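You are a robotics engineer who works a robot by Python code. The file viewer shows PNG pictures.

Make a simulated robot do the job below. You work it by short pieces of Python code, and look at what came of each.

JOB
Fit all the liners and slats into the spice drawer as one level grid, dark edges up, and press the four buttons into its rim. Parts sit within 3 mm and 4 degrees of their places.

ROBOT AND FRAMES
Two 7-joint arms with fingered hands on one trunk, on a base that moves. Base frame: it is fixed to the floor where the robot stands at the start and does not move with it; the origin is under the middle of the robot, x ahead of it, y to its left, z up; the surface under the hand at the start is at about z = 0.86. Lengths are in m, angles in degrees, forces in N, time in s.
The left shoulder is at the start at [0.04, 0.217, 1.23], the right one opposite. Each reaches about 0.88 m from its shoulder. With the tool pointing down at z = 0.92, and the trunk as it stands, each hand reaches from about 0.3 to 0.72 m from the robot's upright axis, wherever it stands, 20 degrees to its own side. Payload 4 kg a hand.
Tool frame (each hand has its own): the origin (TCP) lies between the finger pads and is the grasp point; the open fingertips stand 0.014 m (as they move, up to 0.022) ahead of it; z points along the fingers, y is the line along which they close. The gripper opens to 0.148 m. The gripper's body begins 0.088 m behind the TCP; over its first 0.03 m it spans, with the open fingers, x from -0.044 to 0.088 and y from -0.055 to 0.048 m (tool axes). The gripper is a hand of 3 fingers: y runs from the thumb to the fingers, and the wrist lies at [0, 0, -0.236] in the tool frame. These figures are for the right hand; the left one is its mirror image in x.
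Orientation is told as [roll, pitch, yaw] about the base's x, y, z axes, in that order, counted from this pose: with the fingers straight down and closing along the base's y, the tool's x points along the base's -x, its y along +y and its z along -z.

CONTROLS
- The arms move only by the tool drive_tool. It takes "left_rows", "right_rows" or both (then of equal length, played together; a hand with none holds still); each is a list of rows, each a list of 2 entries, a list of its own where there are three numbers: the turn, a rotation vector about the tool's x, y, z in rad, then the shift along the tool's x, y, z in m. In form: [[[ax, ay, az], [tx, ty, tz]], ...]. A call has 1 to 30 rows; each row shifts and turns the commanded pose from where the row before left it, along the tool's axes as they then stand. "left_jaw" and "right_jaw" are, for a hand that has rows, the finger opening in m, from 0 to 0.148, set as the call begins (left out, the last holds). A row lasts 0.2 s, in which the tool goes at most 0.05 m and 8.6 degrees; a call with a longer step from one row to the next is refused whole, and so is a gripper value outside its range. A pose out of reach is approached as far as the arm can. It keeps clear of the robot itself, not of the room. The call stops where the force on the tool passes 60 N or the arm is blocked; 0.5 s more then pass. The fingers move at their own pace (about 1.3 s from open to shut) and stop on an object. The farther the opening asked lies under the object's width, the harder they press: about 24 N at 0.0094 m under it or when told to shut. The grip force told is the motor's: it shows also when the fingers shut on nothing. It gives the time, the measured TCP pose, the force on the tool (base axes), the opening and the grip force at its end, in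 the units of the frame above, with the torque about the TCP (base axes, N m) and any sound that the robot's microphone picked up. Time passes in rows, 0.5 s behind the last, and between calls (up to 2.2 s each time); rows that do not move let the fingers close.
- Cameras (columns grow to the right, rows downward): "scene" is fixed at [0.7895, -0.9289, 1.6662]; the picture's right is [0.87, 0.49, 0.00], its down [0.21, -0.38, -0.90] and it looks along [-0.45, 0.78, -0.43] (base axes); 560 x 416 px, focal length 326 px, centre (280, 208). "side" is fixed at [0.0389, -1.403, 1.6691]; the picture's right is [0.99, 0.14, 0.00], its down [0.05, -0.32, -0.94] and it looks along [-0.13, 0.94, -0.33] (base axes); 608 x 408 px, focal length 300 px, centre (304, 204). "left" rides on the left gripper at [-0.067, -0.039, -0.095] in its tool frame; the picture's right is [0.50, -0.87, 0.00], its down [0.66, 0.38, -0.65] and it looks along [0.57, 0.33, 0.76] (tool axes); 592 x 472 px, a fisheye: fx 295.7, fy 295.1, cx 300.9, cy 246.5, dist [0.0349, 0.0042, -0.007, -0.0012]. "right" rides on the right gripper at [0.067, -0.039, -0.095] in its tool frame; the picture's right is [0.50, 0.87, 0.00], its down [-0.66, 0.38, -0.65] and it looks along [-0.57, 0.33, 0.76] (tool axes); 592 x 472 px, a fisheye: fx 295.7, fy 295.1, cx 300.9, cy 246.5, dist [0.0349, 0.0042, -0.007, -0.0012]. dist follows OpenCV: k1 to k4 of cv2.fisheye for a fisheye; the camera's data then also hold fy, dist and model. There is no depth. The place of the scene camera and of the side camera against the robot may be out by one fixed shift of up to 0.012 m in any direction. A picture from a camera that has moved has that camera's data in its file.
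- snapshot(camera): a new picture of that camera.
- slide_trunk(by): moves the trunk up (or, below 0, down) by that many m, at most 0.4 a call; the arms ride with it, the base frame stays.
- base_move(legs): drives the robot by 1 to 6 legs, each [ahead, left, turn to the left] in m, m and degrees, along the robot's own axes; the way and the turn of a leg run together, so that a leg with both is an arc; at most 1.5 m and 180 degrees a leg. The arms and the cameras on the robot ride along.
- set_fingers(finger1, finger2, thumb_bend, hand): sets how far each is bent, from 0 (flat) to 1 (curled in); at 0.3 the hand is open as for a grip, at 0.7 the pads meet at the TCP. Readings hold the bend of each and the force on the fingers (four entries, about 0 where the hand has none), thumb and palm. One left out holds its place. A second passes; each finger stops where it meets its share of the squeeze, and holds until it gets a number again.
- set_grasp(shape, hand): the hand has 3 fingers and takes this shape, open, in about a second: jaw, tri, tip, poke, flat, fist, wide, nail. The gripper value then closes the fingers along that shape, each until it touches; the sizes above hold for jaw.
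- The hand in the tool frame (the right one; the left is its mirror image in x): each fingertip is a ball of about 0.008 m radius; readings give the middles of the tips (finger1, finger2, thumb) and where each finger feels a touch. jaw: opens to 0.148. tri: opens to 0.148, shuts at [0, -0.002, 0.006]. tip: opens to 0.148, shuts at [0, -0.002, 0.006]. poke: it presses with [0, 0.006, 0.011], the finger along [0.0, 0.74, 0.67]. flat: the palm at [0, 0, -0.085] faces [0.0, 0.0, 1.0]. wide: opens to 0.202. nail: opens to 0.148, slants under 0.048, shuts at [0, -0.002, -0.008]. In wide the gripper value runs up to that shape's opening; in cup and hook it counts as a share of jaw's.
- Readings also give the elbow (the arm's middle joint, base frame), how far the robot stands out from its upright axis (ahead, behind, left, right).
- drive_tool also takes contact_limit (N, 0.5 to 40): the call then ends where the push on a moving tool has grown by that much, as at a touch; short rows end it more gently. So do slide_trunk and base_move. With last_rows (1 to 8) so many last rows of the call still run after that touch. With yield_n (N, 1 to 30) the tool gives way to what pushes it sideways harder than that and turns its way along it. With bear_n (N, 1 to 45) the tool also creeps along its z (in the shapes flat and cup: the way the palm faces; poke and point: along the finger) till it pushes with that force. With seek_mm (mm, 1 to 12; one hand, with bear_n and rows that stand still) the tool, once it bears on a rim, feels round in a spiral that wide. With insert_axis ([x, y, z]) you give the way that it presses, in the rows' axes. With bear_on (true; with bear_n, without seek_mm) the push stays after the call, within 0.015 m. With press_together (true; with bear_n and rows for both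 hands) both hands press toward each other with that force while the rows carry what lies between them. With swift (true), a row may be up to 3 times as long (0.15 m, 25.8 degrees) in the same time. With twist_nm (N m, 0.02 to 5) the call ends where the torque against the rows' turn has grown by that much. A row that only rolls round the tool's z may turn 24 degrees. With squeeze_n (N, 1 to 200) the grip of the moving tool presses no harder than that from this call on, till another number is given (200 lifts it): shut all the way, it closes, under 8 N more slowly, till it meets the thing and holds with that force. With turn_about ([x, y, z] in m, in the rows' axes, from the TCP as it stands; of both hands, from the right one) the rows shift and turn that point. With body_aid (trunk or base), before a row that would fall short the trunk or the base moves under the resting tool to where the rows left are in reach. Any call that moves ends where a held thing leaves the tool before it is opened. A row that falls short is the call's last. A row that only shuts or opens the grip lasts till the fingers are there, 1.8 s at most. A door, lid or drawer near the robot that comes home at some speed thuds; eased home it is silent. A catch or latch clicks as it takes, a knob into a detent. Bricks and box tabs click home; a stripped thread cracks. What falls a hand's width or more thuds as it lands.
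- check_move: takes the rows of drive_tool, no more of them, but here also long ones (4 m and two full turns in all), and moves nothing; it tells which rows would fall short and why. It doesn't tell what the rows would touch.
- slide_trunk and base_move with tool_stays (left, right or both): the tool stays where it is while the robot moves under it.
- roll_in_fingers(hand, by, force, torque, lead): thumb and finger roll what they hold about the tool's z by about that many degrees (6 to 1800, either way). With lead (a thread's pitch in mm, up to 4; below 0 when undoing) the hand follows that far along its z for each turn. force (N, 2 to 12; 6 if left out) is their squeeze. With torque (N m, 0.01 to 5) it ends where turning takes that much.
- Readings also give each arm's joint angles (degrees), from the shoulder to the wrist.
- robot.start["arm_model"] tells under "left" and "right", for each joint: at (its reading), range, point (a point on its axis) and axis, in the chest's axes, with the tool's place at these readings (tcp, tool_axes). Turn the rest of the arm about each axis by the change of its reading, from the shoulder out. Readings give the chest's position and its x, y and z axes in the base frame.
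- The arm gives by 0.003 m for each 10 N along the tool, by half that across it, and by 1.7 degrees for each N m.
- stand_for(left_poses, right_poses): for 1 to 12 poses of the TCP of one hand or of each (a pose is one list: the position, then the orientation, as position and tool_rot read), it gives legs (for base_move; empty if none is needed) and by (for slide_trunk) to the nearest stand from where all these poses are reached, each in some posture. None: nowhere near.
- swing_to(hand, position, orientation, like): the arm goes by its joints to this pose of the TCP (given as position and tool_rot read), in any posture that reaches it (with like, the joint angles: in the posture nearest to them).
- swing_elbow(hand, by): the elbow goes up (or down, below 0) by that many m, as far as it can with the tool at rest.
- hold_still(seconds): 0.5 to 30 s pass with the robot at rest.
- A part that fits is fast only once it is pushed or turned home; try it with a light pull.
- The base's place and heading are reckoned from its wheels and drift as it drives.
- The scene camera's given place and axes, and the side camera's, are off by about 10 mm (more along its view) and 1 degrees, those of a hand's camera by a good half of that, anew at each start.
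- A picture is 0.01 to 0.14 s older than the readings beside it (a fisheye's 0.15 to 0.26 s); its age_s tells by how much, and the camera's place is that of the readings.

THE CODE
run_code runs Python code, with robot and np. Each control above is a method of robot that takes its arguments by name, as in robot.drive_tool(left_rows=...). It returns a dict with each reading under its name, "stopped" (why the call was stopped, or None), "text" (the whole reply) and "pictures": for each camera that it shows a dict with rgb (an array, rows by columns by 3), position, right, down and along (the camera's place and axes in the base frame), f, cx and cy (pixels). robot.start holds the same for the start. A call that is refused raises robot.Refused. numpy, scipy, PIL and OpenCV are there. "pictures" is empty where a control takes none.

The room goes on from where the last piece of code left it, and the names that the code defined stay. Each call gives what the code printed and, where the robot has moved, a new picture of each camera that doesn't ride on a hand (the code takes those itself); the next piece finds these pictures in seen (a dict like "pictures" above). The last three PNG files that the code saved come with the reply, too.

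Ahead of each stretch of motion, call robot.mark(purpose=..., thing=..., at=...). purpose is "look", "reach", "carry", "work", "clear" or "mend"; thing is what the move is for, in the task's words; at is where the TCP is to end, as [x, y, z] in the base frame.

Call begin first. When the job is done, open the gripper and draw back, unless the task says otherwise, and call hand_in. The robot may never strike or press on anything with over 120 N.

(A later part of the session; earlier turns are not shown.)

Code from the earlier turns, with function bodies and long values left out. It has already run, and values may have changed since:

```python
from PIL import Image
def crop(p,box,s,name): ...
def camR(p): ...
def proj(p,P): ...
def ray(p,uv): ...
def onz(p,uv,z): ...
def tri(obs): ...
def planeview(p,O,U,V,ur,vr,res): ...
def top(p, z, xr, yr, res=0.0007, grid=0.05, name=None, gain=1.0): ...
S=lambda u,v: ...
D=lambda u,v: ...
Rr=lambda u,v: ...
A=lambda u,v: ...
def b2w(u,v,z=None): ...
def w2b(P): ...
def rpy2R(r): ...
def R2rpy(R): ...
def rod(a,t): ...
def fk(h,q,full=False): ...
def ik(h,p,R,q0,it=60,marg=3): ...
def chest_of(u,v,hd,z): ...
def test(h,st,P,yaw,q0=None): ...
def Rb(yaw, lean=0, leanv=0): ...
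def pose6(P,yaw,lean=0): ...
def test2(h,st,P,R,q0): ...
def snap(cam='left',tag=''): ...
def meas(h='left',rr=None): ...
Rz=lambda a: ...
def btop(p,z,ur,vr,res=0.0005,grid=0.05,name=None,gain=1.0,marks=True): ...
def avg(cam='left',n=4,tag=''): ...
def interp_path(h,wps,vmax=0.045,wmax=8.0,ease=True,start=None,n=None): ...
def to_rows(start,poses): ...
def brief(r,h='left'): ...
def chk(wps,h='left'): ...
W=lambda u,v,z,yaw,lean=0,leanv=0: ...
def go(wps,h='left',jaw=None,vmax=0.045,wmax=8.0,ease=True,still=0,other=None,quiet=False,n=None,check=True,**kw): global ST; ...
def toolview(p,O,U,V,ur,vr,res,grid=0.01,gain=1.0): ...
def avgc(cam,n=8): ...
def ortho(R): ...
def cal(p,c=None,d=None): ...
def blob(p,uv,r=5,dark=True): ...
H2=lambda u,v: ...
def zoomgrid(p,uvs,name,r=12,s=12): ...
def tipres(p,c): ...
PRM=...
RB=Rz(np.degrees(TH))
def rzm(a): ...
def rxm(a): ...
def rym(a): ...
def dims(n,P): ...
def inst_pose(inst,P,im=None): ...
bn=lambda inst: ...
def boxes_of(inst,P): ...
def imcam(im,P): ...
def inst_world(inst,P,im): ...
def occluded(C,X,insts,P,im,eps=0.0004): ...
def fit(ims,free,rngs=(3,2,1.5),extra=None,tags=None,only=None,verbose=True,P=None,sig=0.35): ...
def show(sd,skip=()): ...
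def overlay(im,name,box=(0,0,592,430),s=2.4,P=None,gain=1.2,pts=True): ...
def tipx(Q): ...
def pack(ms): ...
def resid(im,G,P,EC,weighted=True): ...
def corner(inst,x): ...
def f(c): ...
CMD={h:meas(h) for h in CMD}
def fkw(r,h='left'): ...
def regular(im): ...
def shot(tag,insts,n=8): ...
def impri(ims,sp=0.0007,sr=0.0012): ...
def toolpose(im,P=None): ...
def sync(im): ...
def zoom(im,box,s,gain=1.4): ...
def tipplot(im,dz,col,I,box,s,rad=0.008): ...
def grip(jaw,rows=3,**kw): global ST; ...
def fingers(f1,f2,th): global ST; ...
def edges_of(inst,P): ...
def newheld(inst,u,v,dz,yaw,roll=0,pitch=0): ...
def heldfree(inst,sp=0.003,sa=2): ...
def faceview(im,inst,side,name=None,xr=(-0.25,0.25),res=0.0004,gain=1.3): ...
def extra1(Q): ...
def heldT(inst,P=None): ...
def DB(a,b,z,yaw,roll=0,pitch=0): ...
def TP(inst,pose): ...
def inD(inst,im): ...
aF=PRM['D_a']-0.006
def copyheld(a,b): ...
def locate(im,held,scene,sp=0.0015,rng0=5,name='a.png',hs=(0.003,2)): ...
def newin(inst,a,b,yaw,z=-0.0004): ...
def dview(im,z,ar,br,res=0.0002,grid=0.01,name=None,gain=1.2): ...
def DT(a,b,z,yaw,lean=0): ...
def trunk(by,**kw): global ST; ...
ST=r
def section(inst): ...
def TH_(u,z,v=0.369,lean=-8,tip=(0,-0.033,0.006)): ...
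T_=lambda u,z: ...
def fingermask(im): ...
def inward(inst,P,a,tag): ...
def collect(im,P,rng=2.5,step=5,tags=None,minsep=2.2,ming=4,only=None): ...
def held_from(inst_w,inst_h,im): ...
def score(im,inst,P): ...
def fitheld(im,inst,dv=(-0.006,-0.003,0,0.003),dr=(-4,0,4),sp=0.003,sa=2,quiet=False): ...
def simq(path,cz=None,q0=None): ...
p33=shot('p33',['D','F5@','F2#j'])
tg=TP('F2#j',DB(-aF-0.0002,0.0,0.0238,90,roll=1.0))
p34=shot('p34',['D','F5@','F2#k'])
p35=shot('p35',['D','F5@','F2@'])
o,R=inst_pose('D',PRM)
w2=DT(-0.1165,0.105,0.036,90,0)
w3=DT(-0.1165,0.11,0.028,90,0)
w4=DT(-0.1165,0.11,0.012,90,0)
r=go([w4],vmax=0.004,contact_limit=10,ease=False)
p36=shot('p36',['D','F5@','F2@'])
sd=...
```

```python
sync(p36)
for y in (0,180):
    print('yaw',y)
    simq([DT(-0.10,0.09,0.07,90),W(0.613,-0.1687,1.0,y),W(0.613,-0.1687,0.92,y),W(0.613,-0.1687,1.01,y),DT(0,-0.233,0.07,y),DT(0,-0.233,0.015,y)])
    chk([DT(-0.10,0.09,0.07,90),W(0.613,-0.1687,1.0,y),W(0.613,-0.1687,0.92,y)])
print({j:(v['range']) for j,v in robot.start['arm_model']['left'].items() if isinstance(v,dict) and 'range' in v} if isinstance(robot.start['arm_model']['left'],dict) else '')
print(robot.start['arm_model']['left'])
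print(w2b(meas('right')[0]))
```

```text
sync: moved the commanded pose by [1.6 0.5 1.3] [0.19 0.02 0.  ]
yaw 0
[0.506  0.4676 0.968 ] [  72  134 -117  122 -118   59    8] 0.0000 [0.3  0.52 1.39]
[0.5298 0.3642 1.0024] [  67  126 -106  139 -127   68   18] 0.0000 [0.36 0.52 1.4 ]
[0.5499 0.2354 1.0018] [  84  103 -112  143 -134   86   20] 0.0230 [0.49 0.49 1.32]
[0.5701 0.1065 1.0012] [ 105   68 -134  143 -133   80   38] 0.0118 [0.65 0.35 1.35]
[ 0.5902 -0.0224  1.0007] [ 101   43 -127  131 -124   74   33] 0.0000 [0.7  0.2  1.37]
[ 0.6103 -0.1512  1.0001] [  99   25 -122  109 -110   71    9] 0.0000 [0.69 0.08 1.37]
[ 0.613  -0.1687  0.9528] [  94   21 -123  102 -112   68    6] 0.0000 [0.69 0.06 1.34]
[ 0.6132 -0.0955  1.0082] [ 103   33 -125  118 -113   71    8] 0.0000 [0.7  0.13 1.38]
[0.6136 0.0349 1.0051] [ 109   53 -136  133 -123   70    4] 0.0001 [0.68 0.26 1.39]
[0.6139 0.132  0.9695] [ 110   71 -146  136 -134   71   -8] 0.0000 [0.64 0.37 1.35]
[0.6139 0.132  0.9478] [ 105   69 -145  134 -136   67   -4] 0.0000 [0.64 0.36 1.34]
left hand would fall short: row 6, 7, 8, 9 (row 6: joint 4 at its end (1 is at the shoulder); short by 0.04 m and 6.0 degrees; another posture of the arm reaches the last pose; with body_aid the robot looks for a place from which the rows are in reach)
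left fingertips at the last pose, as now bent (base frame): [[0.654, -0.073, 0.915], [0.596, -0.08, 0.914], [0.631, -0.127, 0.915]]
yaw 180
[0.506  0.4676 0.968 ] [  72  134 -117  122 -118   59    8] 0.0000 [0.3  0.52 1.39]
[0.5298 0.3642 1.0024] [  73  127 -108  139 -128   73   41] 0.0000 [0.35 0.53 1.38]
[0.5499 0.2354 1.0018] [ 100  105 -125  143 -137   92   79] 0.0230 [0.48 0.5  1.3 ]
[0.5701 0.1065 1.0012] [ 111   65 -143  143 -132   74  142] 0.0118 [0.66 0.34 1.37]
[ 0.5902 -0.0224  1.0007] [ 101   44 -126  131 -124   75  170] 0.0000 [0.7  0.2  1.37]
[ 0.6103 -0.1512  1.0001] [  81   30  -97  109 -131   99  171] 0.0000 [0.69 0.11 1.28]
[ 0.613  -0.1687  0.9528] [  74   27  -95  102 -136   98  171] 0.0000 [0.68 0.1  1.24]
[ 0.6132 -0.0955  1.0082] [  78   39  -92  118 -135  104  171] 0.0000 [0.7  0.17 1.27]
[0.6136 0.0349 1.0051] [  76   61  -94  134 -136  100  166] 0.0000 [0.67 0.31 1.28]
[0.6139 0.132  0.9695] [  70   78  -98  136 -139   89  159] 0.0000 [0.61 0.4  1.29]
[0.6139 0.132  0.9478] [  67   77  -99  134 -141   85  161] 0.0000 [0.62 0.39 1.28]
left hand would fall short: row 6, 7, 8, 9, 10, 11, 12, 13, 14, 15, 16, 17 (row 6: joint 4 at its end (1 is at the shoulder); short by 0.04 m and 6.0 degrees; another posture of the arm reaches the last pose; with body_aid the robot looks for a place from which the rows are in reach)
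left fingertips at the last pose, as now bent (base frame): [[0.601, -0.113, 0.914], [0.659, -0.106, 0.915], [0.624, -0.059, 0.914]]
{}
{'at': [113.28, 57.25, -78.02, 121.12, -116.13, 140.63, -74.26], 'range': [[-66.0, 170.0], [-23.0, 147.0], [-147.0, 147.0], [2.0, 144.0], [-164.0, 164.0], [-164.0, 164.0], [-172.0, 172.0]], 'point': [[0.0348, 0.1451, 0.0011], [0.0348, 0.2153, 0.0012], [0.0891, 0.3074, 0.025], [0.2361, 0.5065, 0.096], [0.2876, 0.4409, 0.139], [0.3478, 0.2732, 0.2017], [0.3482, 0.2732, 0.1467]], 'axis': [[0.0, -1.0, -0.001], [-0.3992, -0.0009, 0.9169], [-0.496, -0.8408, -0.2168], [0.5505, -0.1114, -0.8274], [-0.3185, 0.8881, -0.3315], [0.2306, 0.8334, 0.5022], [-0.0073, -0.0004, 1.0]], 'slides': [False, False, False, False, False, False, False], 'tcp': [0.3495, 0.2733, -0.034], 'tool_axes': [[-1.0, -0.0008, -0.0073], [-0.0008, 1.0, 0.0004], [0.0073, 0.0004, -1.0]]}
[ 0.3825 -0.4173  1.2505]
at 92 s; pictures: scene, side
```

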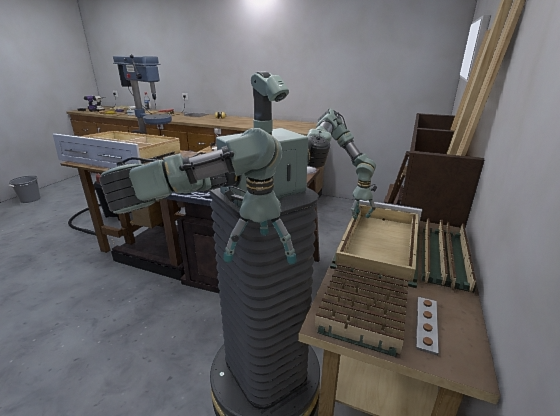

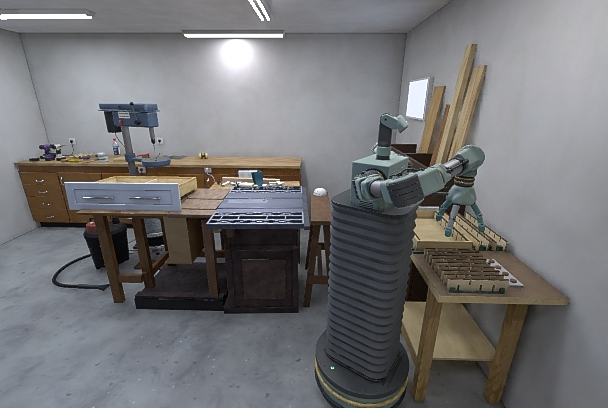

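```python
NR=['N%d'%i for i in range(1,10)]
tgt=W(0.6126,-0.1687+0.004,0.956,0)
path=[DT(-0.105,0.10,0.045,88),W(0.60,0.35,0.995,65),W(0.635,0.17,0.995,40),W(0.625,-0.05,0.99,12),W(0.6126,-0.155,0.975,0),tgt]
chk(path)
robot.mark(purpose='reach',thing='short liner for the right wall',at=[float(x) for x in tgt[0]])
r=go(path,jaw=0.026)
p37=shot('p37',['D','F5@','F2@']+NR)
sd=fit([p37],impri([p37],0.0015,0.002),rngs=(5,3,2,1.3)); show(sd); overlay(p37,'a.png')
```

```text
every row is in reach
left fingertips at the last pose, as now bent (base frame): [[0.654, -0.069, 0.951], [0.596, -0.076, 0.951], [0.631, -0.123, 0.951]]
t 96.2 stop=None  uvz [ 0.6129 -0.1636  0.957 ] rpy [-0.2 -0.2  0.1]  err mm [0.3 1.1 1. ] deg [-0.2 -0.2  0.1]
   F [-0.6  0.1  0.4] M [-0.   -0.02  0.01] w 0.0262 gf 0.0 ff [0.1, 0.1, 0.0, 0.1, 0.0, 0.0] q [75.4, 28.6, -95.2, 106.2, -136.4, 98.3, -6.7] chest z 1.328
   >> left joints allow a turn about the tool's z of: [180.0, -200.0]
p37 1066 median |r| 0.21 px
i_p37_0=-0.17(0.02)  i_p37_1=-0.04(0.04)  i_p37_2=0.26(0.03)  i_p37_3=-1.21(0.12)  i_p37_4=-1.53(0.04)  i_p37_5=2.28(0.07)
at 96 s; pictures: scene, side, a.png
```

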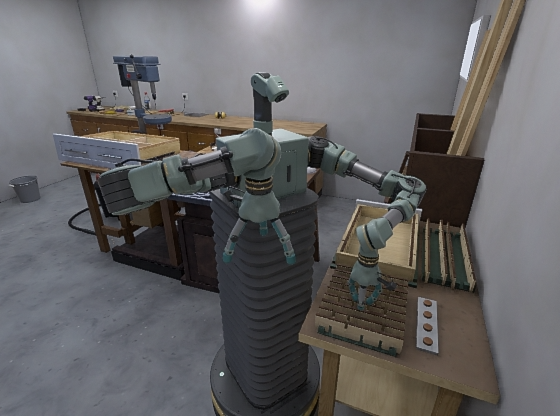

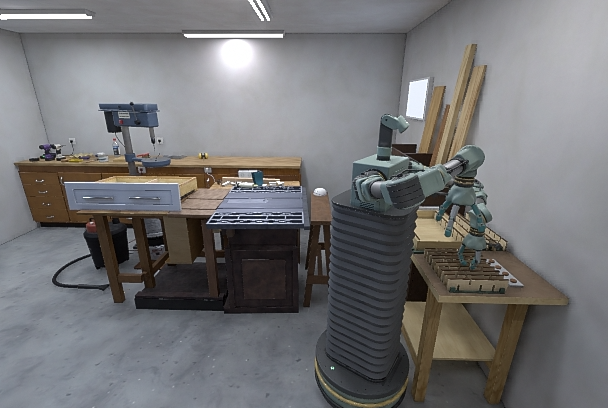

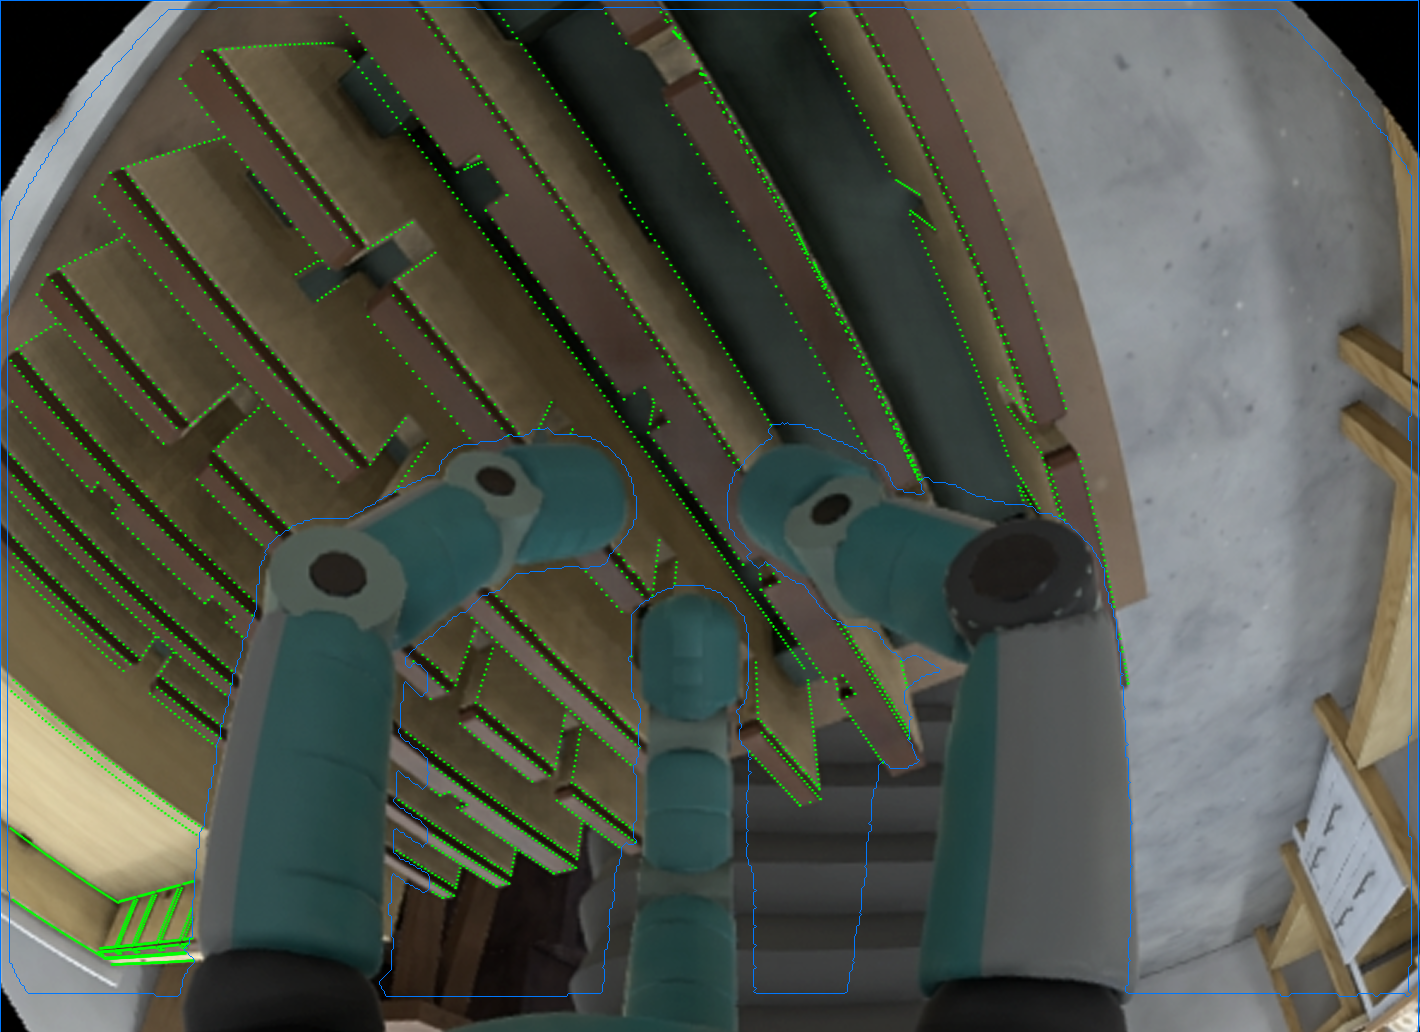

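```python
fr=impri([p37],0.0015,0.002)
for n in NR: fr.update({n+'_v':0.001,n+'_roll':1.0,n+'_u':0.001,n+'_yaw':0.15})
sd=fit([p37],fr,rngs=(2,1.3)); show(sd)
print(ST['left_fingertips'])
faceview(p37,'N3',-1,'a.png',xr=(-0.14,0.14),res=0.00025,gain=1.8)
Image.fromarray(zoom(p37,(20,0,320,200),4.5,1.8)).save('b.png')
```

```text
p37 1073 median |r| 0.13 px
i_p37_0=0.01(0.04)  i_p37_1=-0.12(0.05)  i_p37_2=0.13(0.05)  i_p37_3=-1.22(0.38)  i_p37_4=-1.37(0.34)  i_p37_5=1.85(0.17)  N1_v=-240.73(0.35)  N1_roll=0.10(0.15)  N1_u=613.13(0.51)  N1_yaw=-0.09(0.08)  N2_v=-204.67(0.36)  N2_roll=-0.28(0.24)  N2_u=612.35(1.00)  N2_yaw=-0.07(0.13)  N3_v=-168.63(0.33)  N3_roll=-0.16(0.11)  N3_u=613.07(0.40)  N3_yaw=-0.14(0.06)  N4_v=-132.70(0.32)  N4_roll=-0.15(0.12)  N4_u=613.21(0.38)  N4_yaw=-0.14(0.06)  N5_v=-96.76(0.31)  N5_roll=0.35(0.67)  N5_u=613.07(0.37)  N5_yaw=179.86(0.07)  N6_v=-60.86(0.30)  N6_roll=0.34(0.65)  N6_u=613.29(0.38)  N6_yaw=-0.17(0.08)  N7_v=-24.86(0.30)  N7_roll=-0.57(0.69)  N7_u=613.10(0.41)  N7_yaw=179.77(0.09)  N8_v=11.03(0.30)  N8_roll=0.26(0.84)  N8_u=613.21(0.61)  N8_yaw=-0.18(0.11)  N9_v=46.78(0.34)  N9_roll=-0.08(0.95)  N9_u=613.34(0.45)  N9_yaw=179.74(0.12)
[[-0.018, 0.0098, 0.0058], [0.0175, 0.0103, 0.0062], [0.0002, -0.021, 0.0064]]
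at 96 s; pictures: a.png, b.png
```

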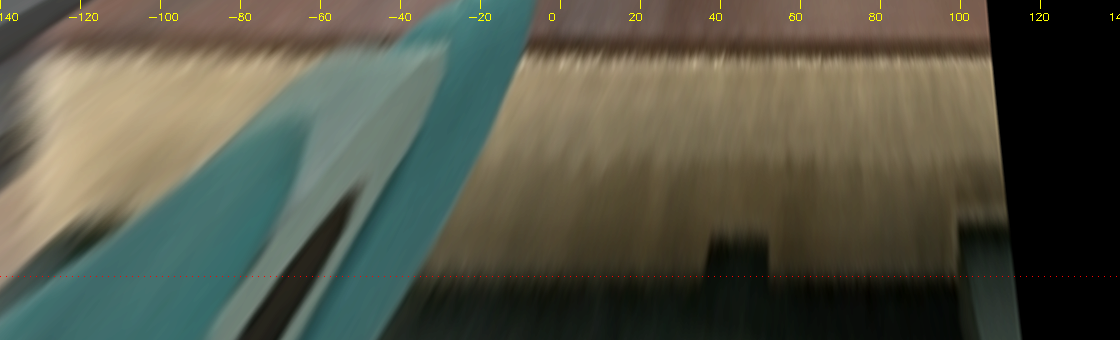

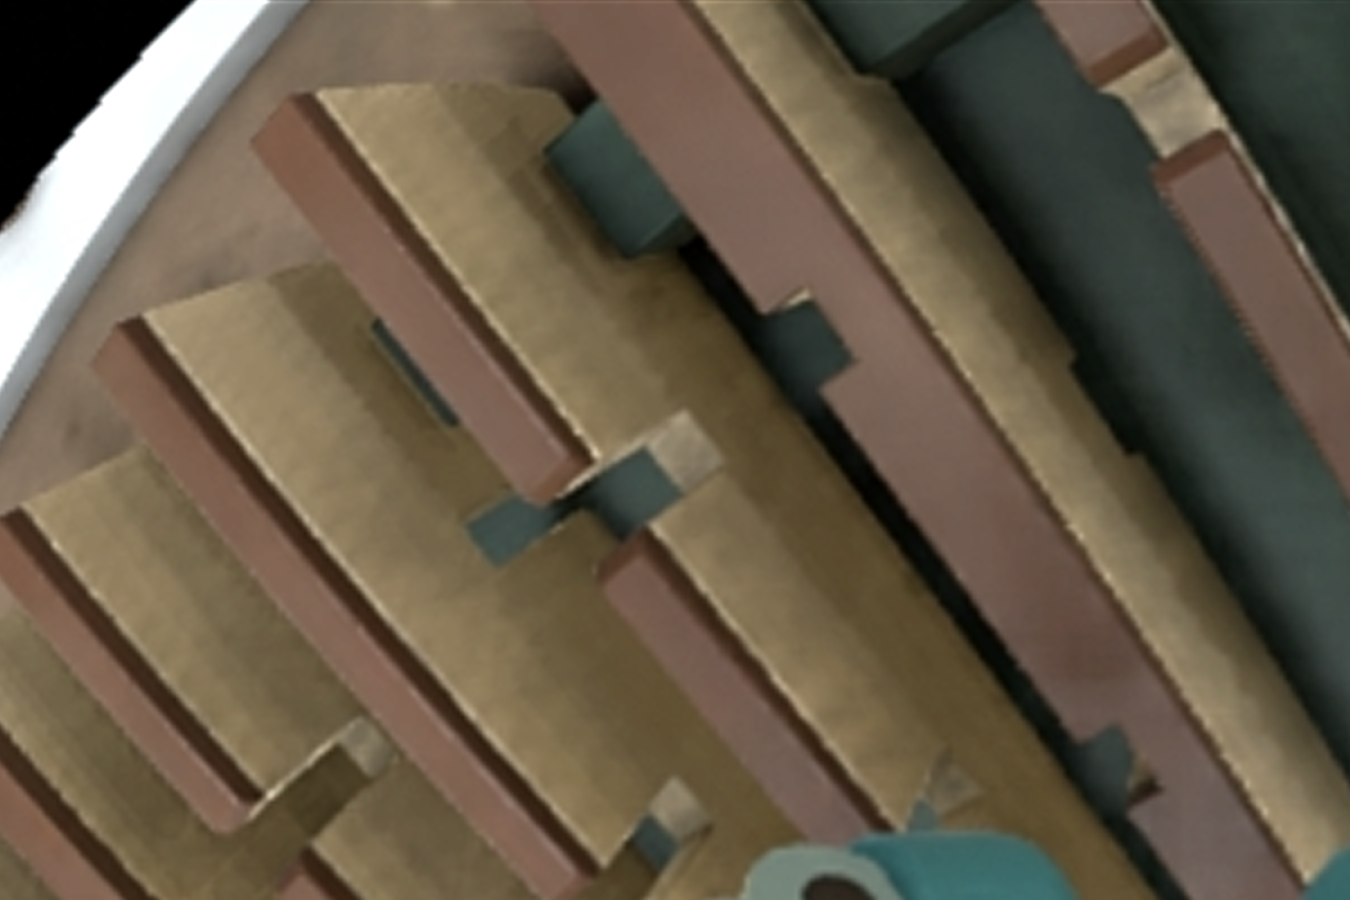

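```python
sync(p37)
vg=PRM['N3_v']+0.0045
robot.mark(purpose='reach',thing='short liner for the right wall',at=[float(x) for x in b2w(0.613,vg,0.92)])
r=go([W(PRM['N3_u'],vg,0.940,-0.14),W(PRM['N3_u'],vg,0.9195,-0.14)],vmax=0.005,contact_limit=3,ease=False)
print(r['left_fingertips'],r.get('left_touch'))
p38=shot('p38',['D','F5@','F2@']+NR)
sd=fit([p38],impri([p38],0.0015,0.002),rngs=(5,3,2,1.3)); show(sd); overlay(p38,'a.png'); print(w2b(toolpose(p38)[0]))
```

```text
sync: moved the commanded pose by [-1.2 -0.2  1.8] [-0.26 -0.3   0.19]
t 98.2 stop=None  uvz [ 0.6138 -0.1649  0.9188] rpy [ 0.3  0.1 -0.5]  err mm [ 0.8 -0.8 -0.7] deg [ 0.3   0.1  -0.36]
   F [-0.2 -0.1 -0.1] M [0.   0.01 0.02] w 0.0263 gf 0.1 ff [0.0, 0.0, 0.1, 0.0, 0.1, 0.0] q [71.8, 27.6, -96.6, 102.3, -137.9, 94.9, -7.6] chest z 1.328
   >> left joints allow a turn about the tool's z of: [180.0, -200.0]
[[-0.018, 0.0098, 0.0058], [0.0175, 0.0103, 0.0062], [0.0002, -0.021, 0.0064]] None
p38 908 median |r| 0.12 px
i_p38_0=0.04(0.02)  i_p38_1=-0.09(0.03)  i_p38_2=0.22(0.02)  i_p38_3=-0.78(0.10)  i_p38_4=0.52(0.03)  i_p38_5=3.45(0.04)
[ 0.6128 -0.1632  0.9218]
at 98 s; pictures: scene, side, a.png
```

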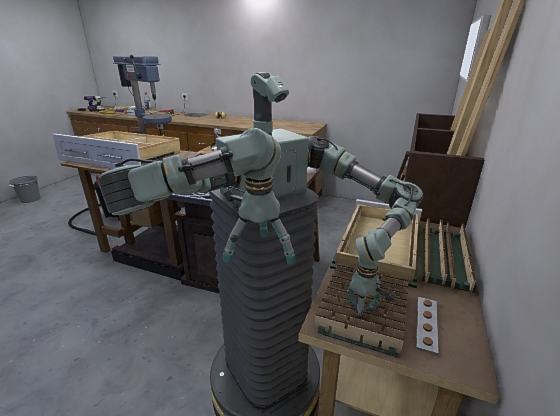

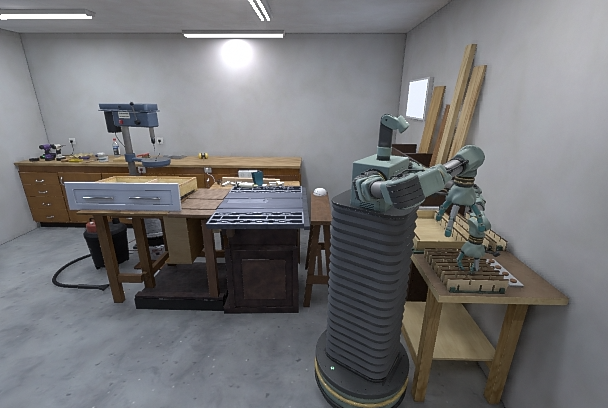

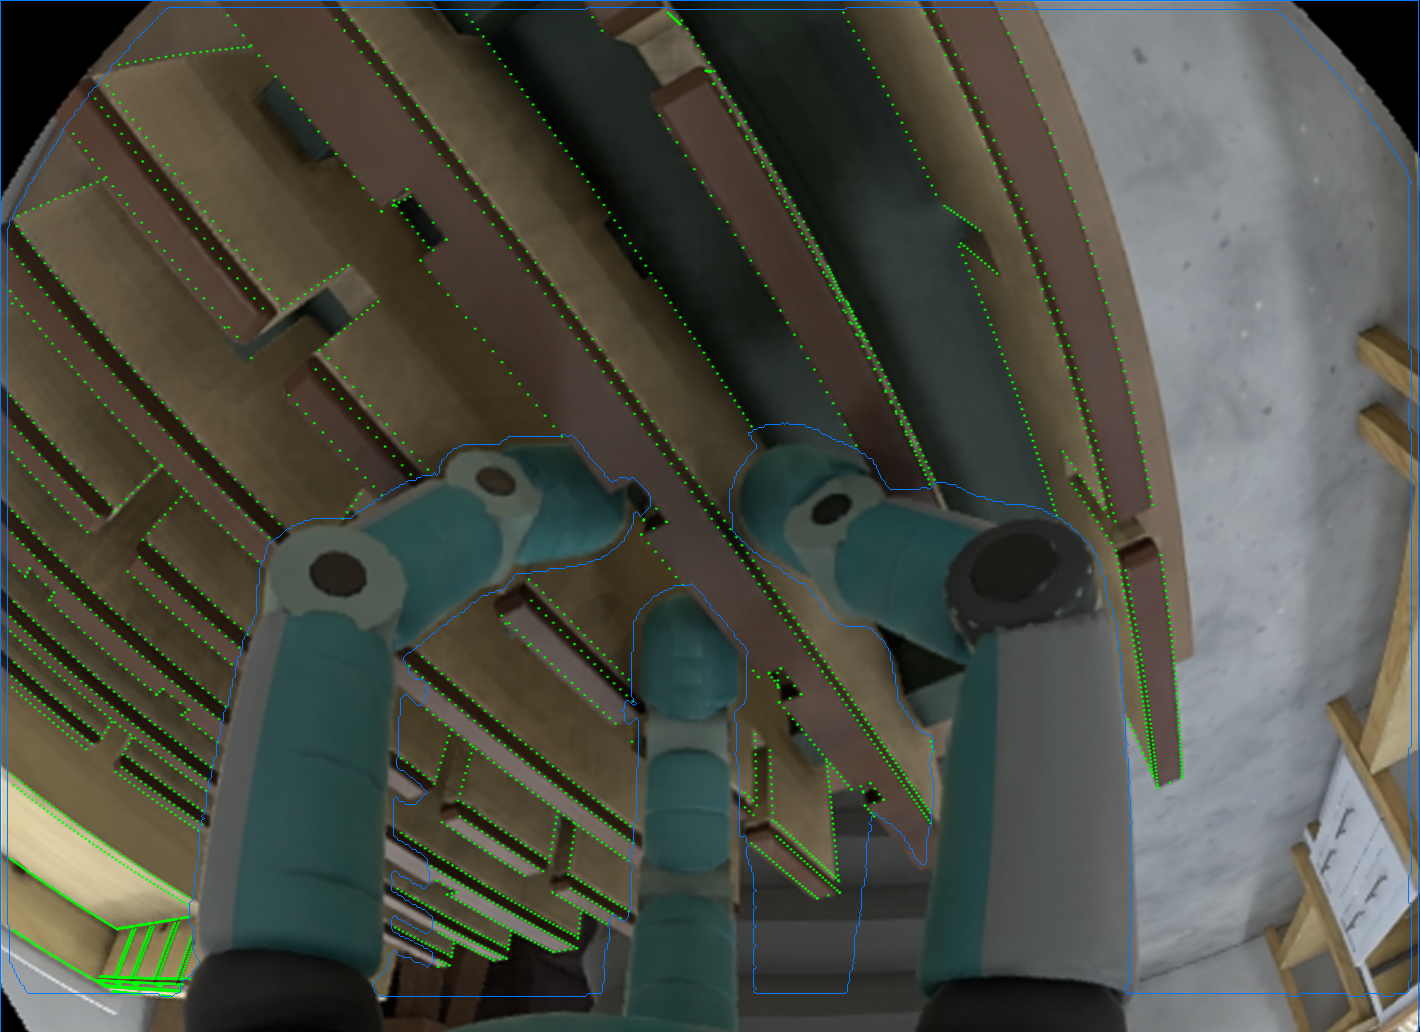

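```python
sync(p38)
r=go([W(PRM['N3_u'],PRM['N3_v']+0.004,0.9195,-0.14)],vmax=0.005,contact_limit=3,ease=False)
r=fingers(0.65,0.65,0.74)
p0,R_=CMD['left']
robot.mark(purpose='carry',thing='short liner for the right wall',at=[float(x) for x in DT(0,-0.229,0.06,0)[0]])
r=go([(p0+[0,0,0.024],R_)],vmax=0.006)
print(r['left_fingertips'],r.get('left_touch'))
newheld('N3#a',0,-0.004,0.0065,0,0,0)
p39=shot('p39',['D','F5@','F2@','N3#a']+[n for n in NR if n!='N3'])
fitheld(p39,'N3#a',dv=(-0.003,0,0.003),dr=(-4,0,4,8)); overlay(p39,'a.png')
```

```text
sync: moved the commanded pose by [-0.2  0.9  2.3] [ 0.29 -0.05 -0.16]
t 98.9 stop=None  uvz [ 0.6132 -0.1653  0.9167] rpy [-0.  -0.1 -0. ]  err mm [ 0.1 -0.6 -2.8] deg [-0.   -0.1   0.14]
   F [-0.1 -0.2  1. ] M [ 0.01  0.01 -0.04] w 0.0263 gf 0.1 ff [0.0, 0.1, 0.0, 0.0, 0.5, 0.1] q [71.4, 27.7, -96.5, 102.2, -138.4, 94.5, -7.0] chest z 1.328
   >> left joints allow a turn about the tool's z of: [180.0, -200.0]
t 100.2 stop=None  uvz [ 0.6134 -0.1658  0.9182] rpy [-0.4 -0.2 -0.2]  err mm [ 0.4 -1.2 -1.3] deg [-0.4  -0.2  -0.06]
   F [ 0.3 -3.6  2.5] M [-0.09 -0.02 -0.05] w 0.0118 gf 19.5 ff [8.8, 10.0, 0.0, 0.1, 21.3, 0.1] q [71.4, 27.6, -96.4, 102.3, -138.4, 94.3, -7.0] chest z 1.328
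   bend [0.64, 0.64, 0.7] tips [[-0.0161, 0.0101, 0.0066], [0.0149, 0.0112, 0.0067], [-0.0002, -0.0105, 0.0077]] touch [[-0.0147, 0.0048, 0.006], [0.0149, 0.0048, 0.006], [-0.0004, -0.0067, 0.0071]]
t 101.7 stop=None  uvz [ 0.6147 -0.1639  0.941 ] rpy [-0.2 -0.1 -0.1]  err mm [ 1.6  0.7 -2.5] deg [-0.2  -0.1   0.04]
   F [ 0.3 -0.6 -1.6] M [0.   0.03 0.  ] w 0.0119 gf 18.5 ff [9.6, 9.0, 0.0, 0.0, 17.3, 0.1] q [73.9, 28.4, -95.9, 104.4, -136.9, 96.5, -7.1] chest z 1.328
   >> left joints allow a turn about the tool's z of: [180.0, -200.0]
[[-0.0167, 0.0105, 0.0064], [0.0156, 0.0103, 0.0071], [-0.0002, -0.0105, 0.0077]] [[-0.0156, 0.0071, 0.0053], [0.0168, 0.0056, 0.008], [0.0003, -0.0058, 0.0086]]
p39 67 median |r| 0.07 px
scores [60, 58, 58, 58, 57, 20, 19, 19, 16, 13, 12, 11]
N3#a_u=1.77(0.44)  N3#a_v=-5.64(0.47)  N3#a_dz=5.28(0.90)  N3#a_yaw=2.57(0.23)  N3#a_roll=5.17(0.27)  N3#a_pitch=-0.36(0.57)
at 102 s; pictures: scene, side, a.png
```

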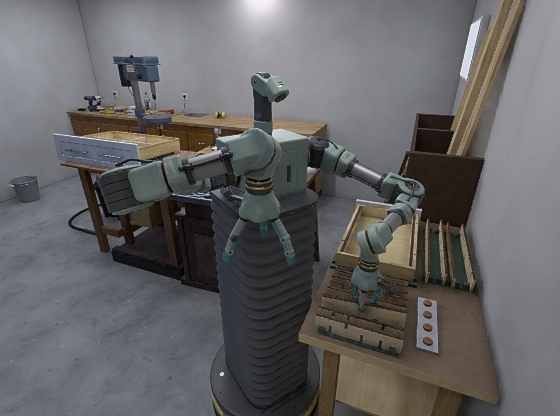

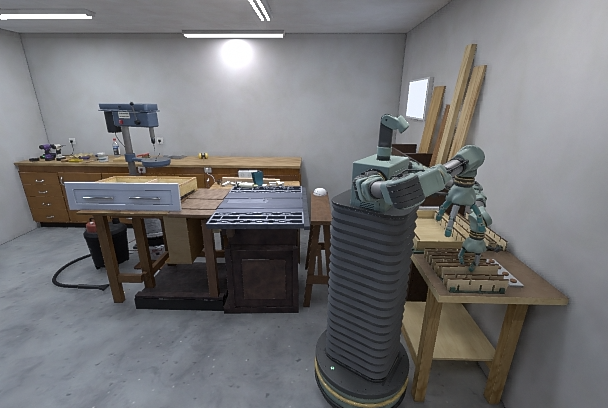

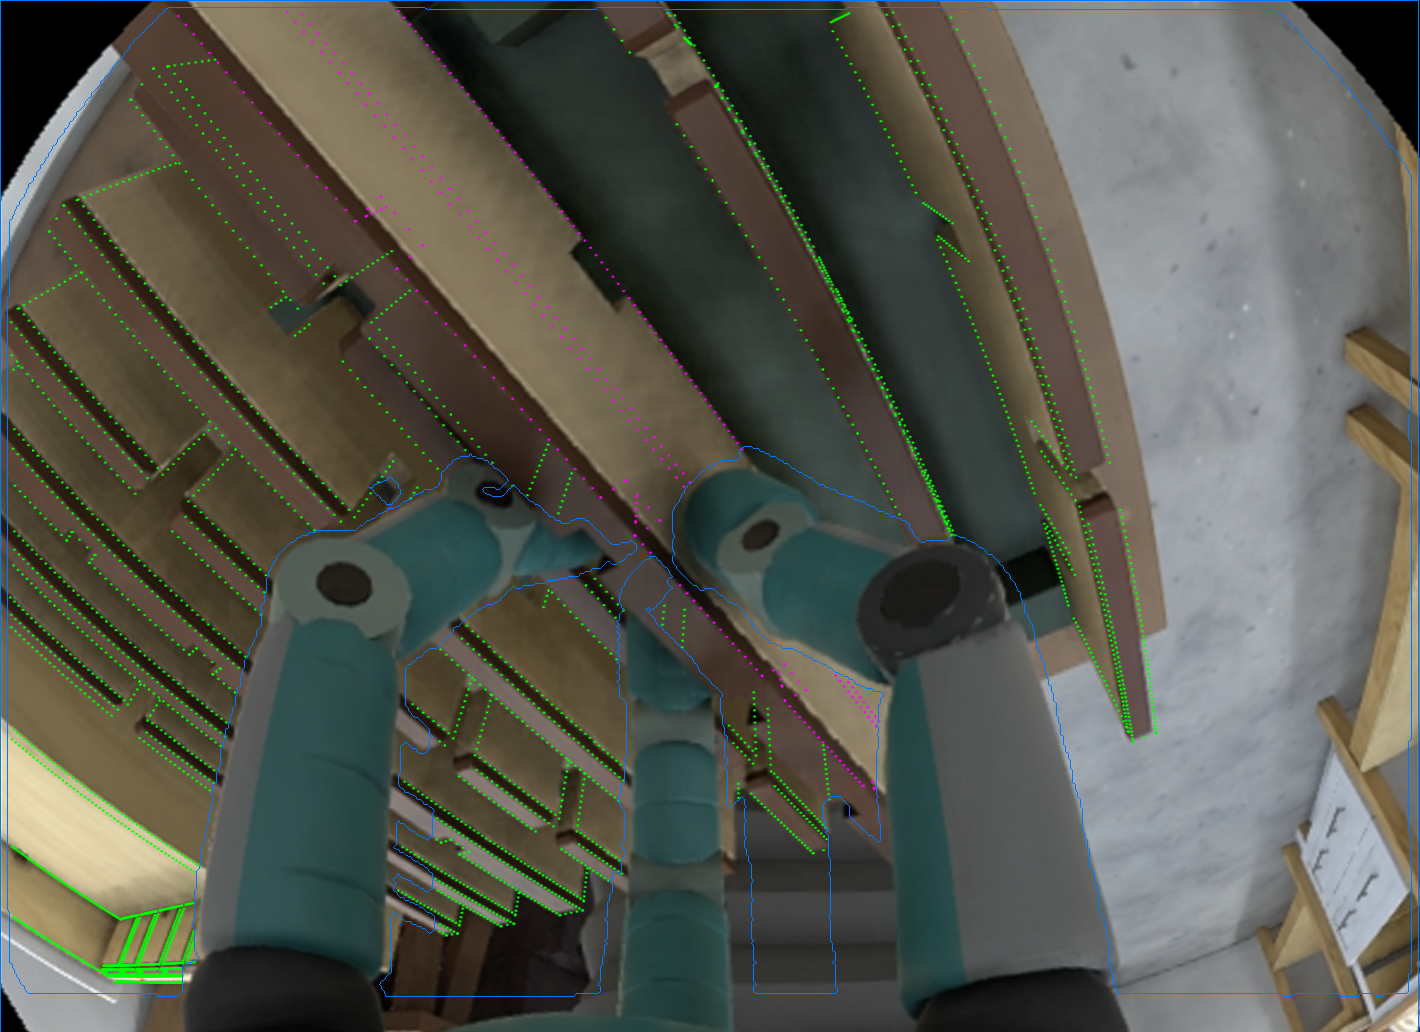

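```python
def tipmid():
    t=np.array(ST['left_fingertips']); return ((t[0,1]+t[1,1])/2+t[2,1])/2
newheld('N3#a',0,tipmid(),0.0065,2,0,0)
fitheld(p39,'N3#a',dv=(-0.002,0,0.002,0.004),dr=(-10,-5,0,5)); overlay(p39,'a.png')
```

```text
p39 203 median |r| 0.10 px
scores [167, 167, 166, 166, 166, 165, 110, 108, 50, 49, 49, 20, 16, 10, 9, 7]
N3#a_u=-1.20(0.23)  N3#a_v=5.07(0.23)  N3#a_dz=6.86(0.43)  N3#a_yaw=2.53(0.16)  N3#a_roll=-6.11(0.16)  N3#a_pitch=-0.49(0.31)
at 102 s; pictures: a.png
```

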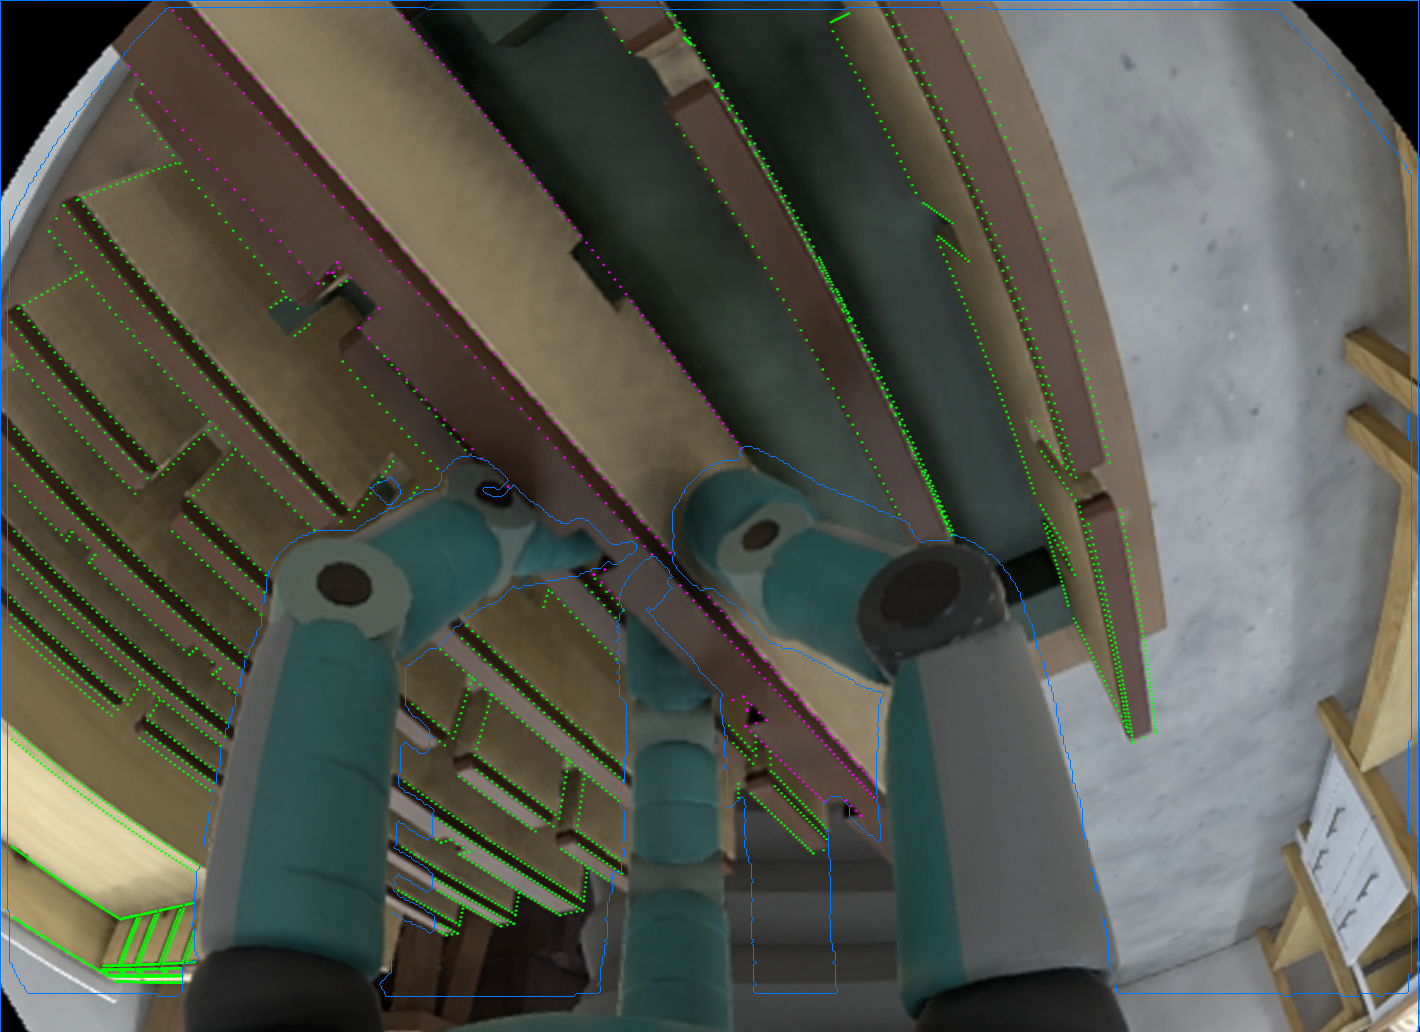

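```python
bR=PRM['D_b']-0.006
H_=PRM['H']
def DBb(a,b,zb,yaw,roll=0,pitch=0):
    """a board's pose by the middle of its underside"""
    o,R=DB(a,b,zb,yaw,roll,pitch); return o+R@np.array([0,0,H_]),R
sd=fit([p39],impri([p39],0.0015,0.002),rngs=(5,3,2,1.3),only=['D','F5@','F2@','N1','N2','N5','N6','N7','N8','N9']); sync(p39)
p0,R_=CMD['left']
hov=TP('N3#a',DBb(0,-bR+0.0008,0.005,0,roll=4))
up=TP('N3#a',DBb(0,-0.50,0.010,0,roll=-3))
path=[(p0+[0,0,0.04],R_),up,TP('N3#a',DBb(0,-0.27,0.016,0,roll=3)),hov]
print([w2b(p[0]) for p in path],R2rpy(RB.T@hov[1])); chk(path)
r=go(path,vmax=0.03)
copyheld('N3#a','N3#b')
p40=shot('p40',['D','F5@','F2@','N3#b'])
fitheld(p40,'N3#b',dv=(-0.002,0,0.002),dr=(-3,0,3),quiet=True)
locate(p40,'N3#b',['D','F5@','F2@'])
```

```text
p39 757 median |r| 0.13 px
sync: moved the commanded pose by [ 1.1  0.4 -2.9] [-0.23 -0.18  0.25]
[array([ 0.6142, -0.1642,  0.9806]), array([ 0.6133, -0.1366,  0.9948]), array([0.6145, 0.0879, 1.0003]), array([0.6147, 0.1248, 0.9892])] [10.0777  0.9257 -2.7151]
every row is in reach
left fingertips at the last pose, as now bent (base frame): [[0.611, 0.211, 0.985], [0.579, 0.208, 0.984], [0.596, 0.188, 0.979]]
t 105.4 stop=None  uvz [0.615  0.1237 0.9887] rpy [10.3  1.2 -2.8]  err mm [ 0.3 -1.1 -0.5] deg [ 0.24  0.26 -0.09]
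   F [ 0.4  0.9 -1.6] M [ 0.01 -0.    0.02] w 0.0118 gf 18.7 ff [10.4, 8.9, 0.0, 0.0, 17.7, 0.0] q [83.0, 69.3, -106.8, 136.4, -138.6, 103.7, -22.1] chest z 1.3281
   >> left joints allow a turn about the tool's z of: [160.0, -220.0]
p40 291 median |r| 0.16 px
i_p40_0=-0.09(0.04)  i_p40_1=-0.09(0.07)  i_p40_2=0.05(0.05)  i_p40_3=0.96(0.27)  i_p40_4=-0.06(0.11)  i_p40_5=1.46(0.23)
p40 156 median |r| 0.06 px
N3#b_u=-1.20(0.25)  N3#b_v=0.85(0.34)  N3#b_dz=3.85(0.66)  N3#b_yaw=3.38(0.20)  N3#b_roll=4.15(0.11)  N3#b_pitch=-1.69(0.40)
N3#b in the drawer: mm [   1.62 -240.78   61.45] yaw 0.55 pitch -1.20 roll 14.40  bottom ends [-128.8 -227.3    1.4] [ 134.2 -224.8    6.9]
at 105 s; pictures: scene, side, a.png
```

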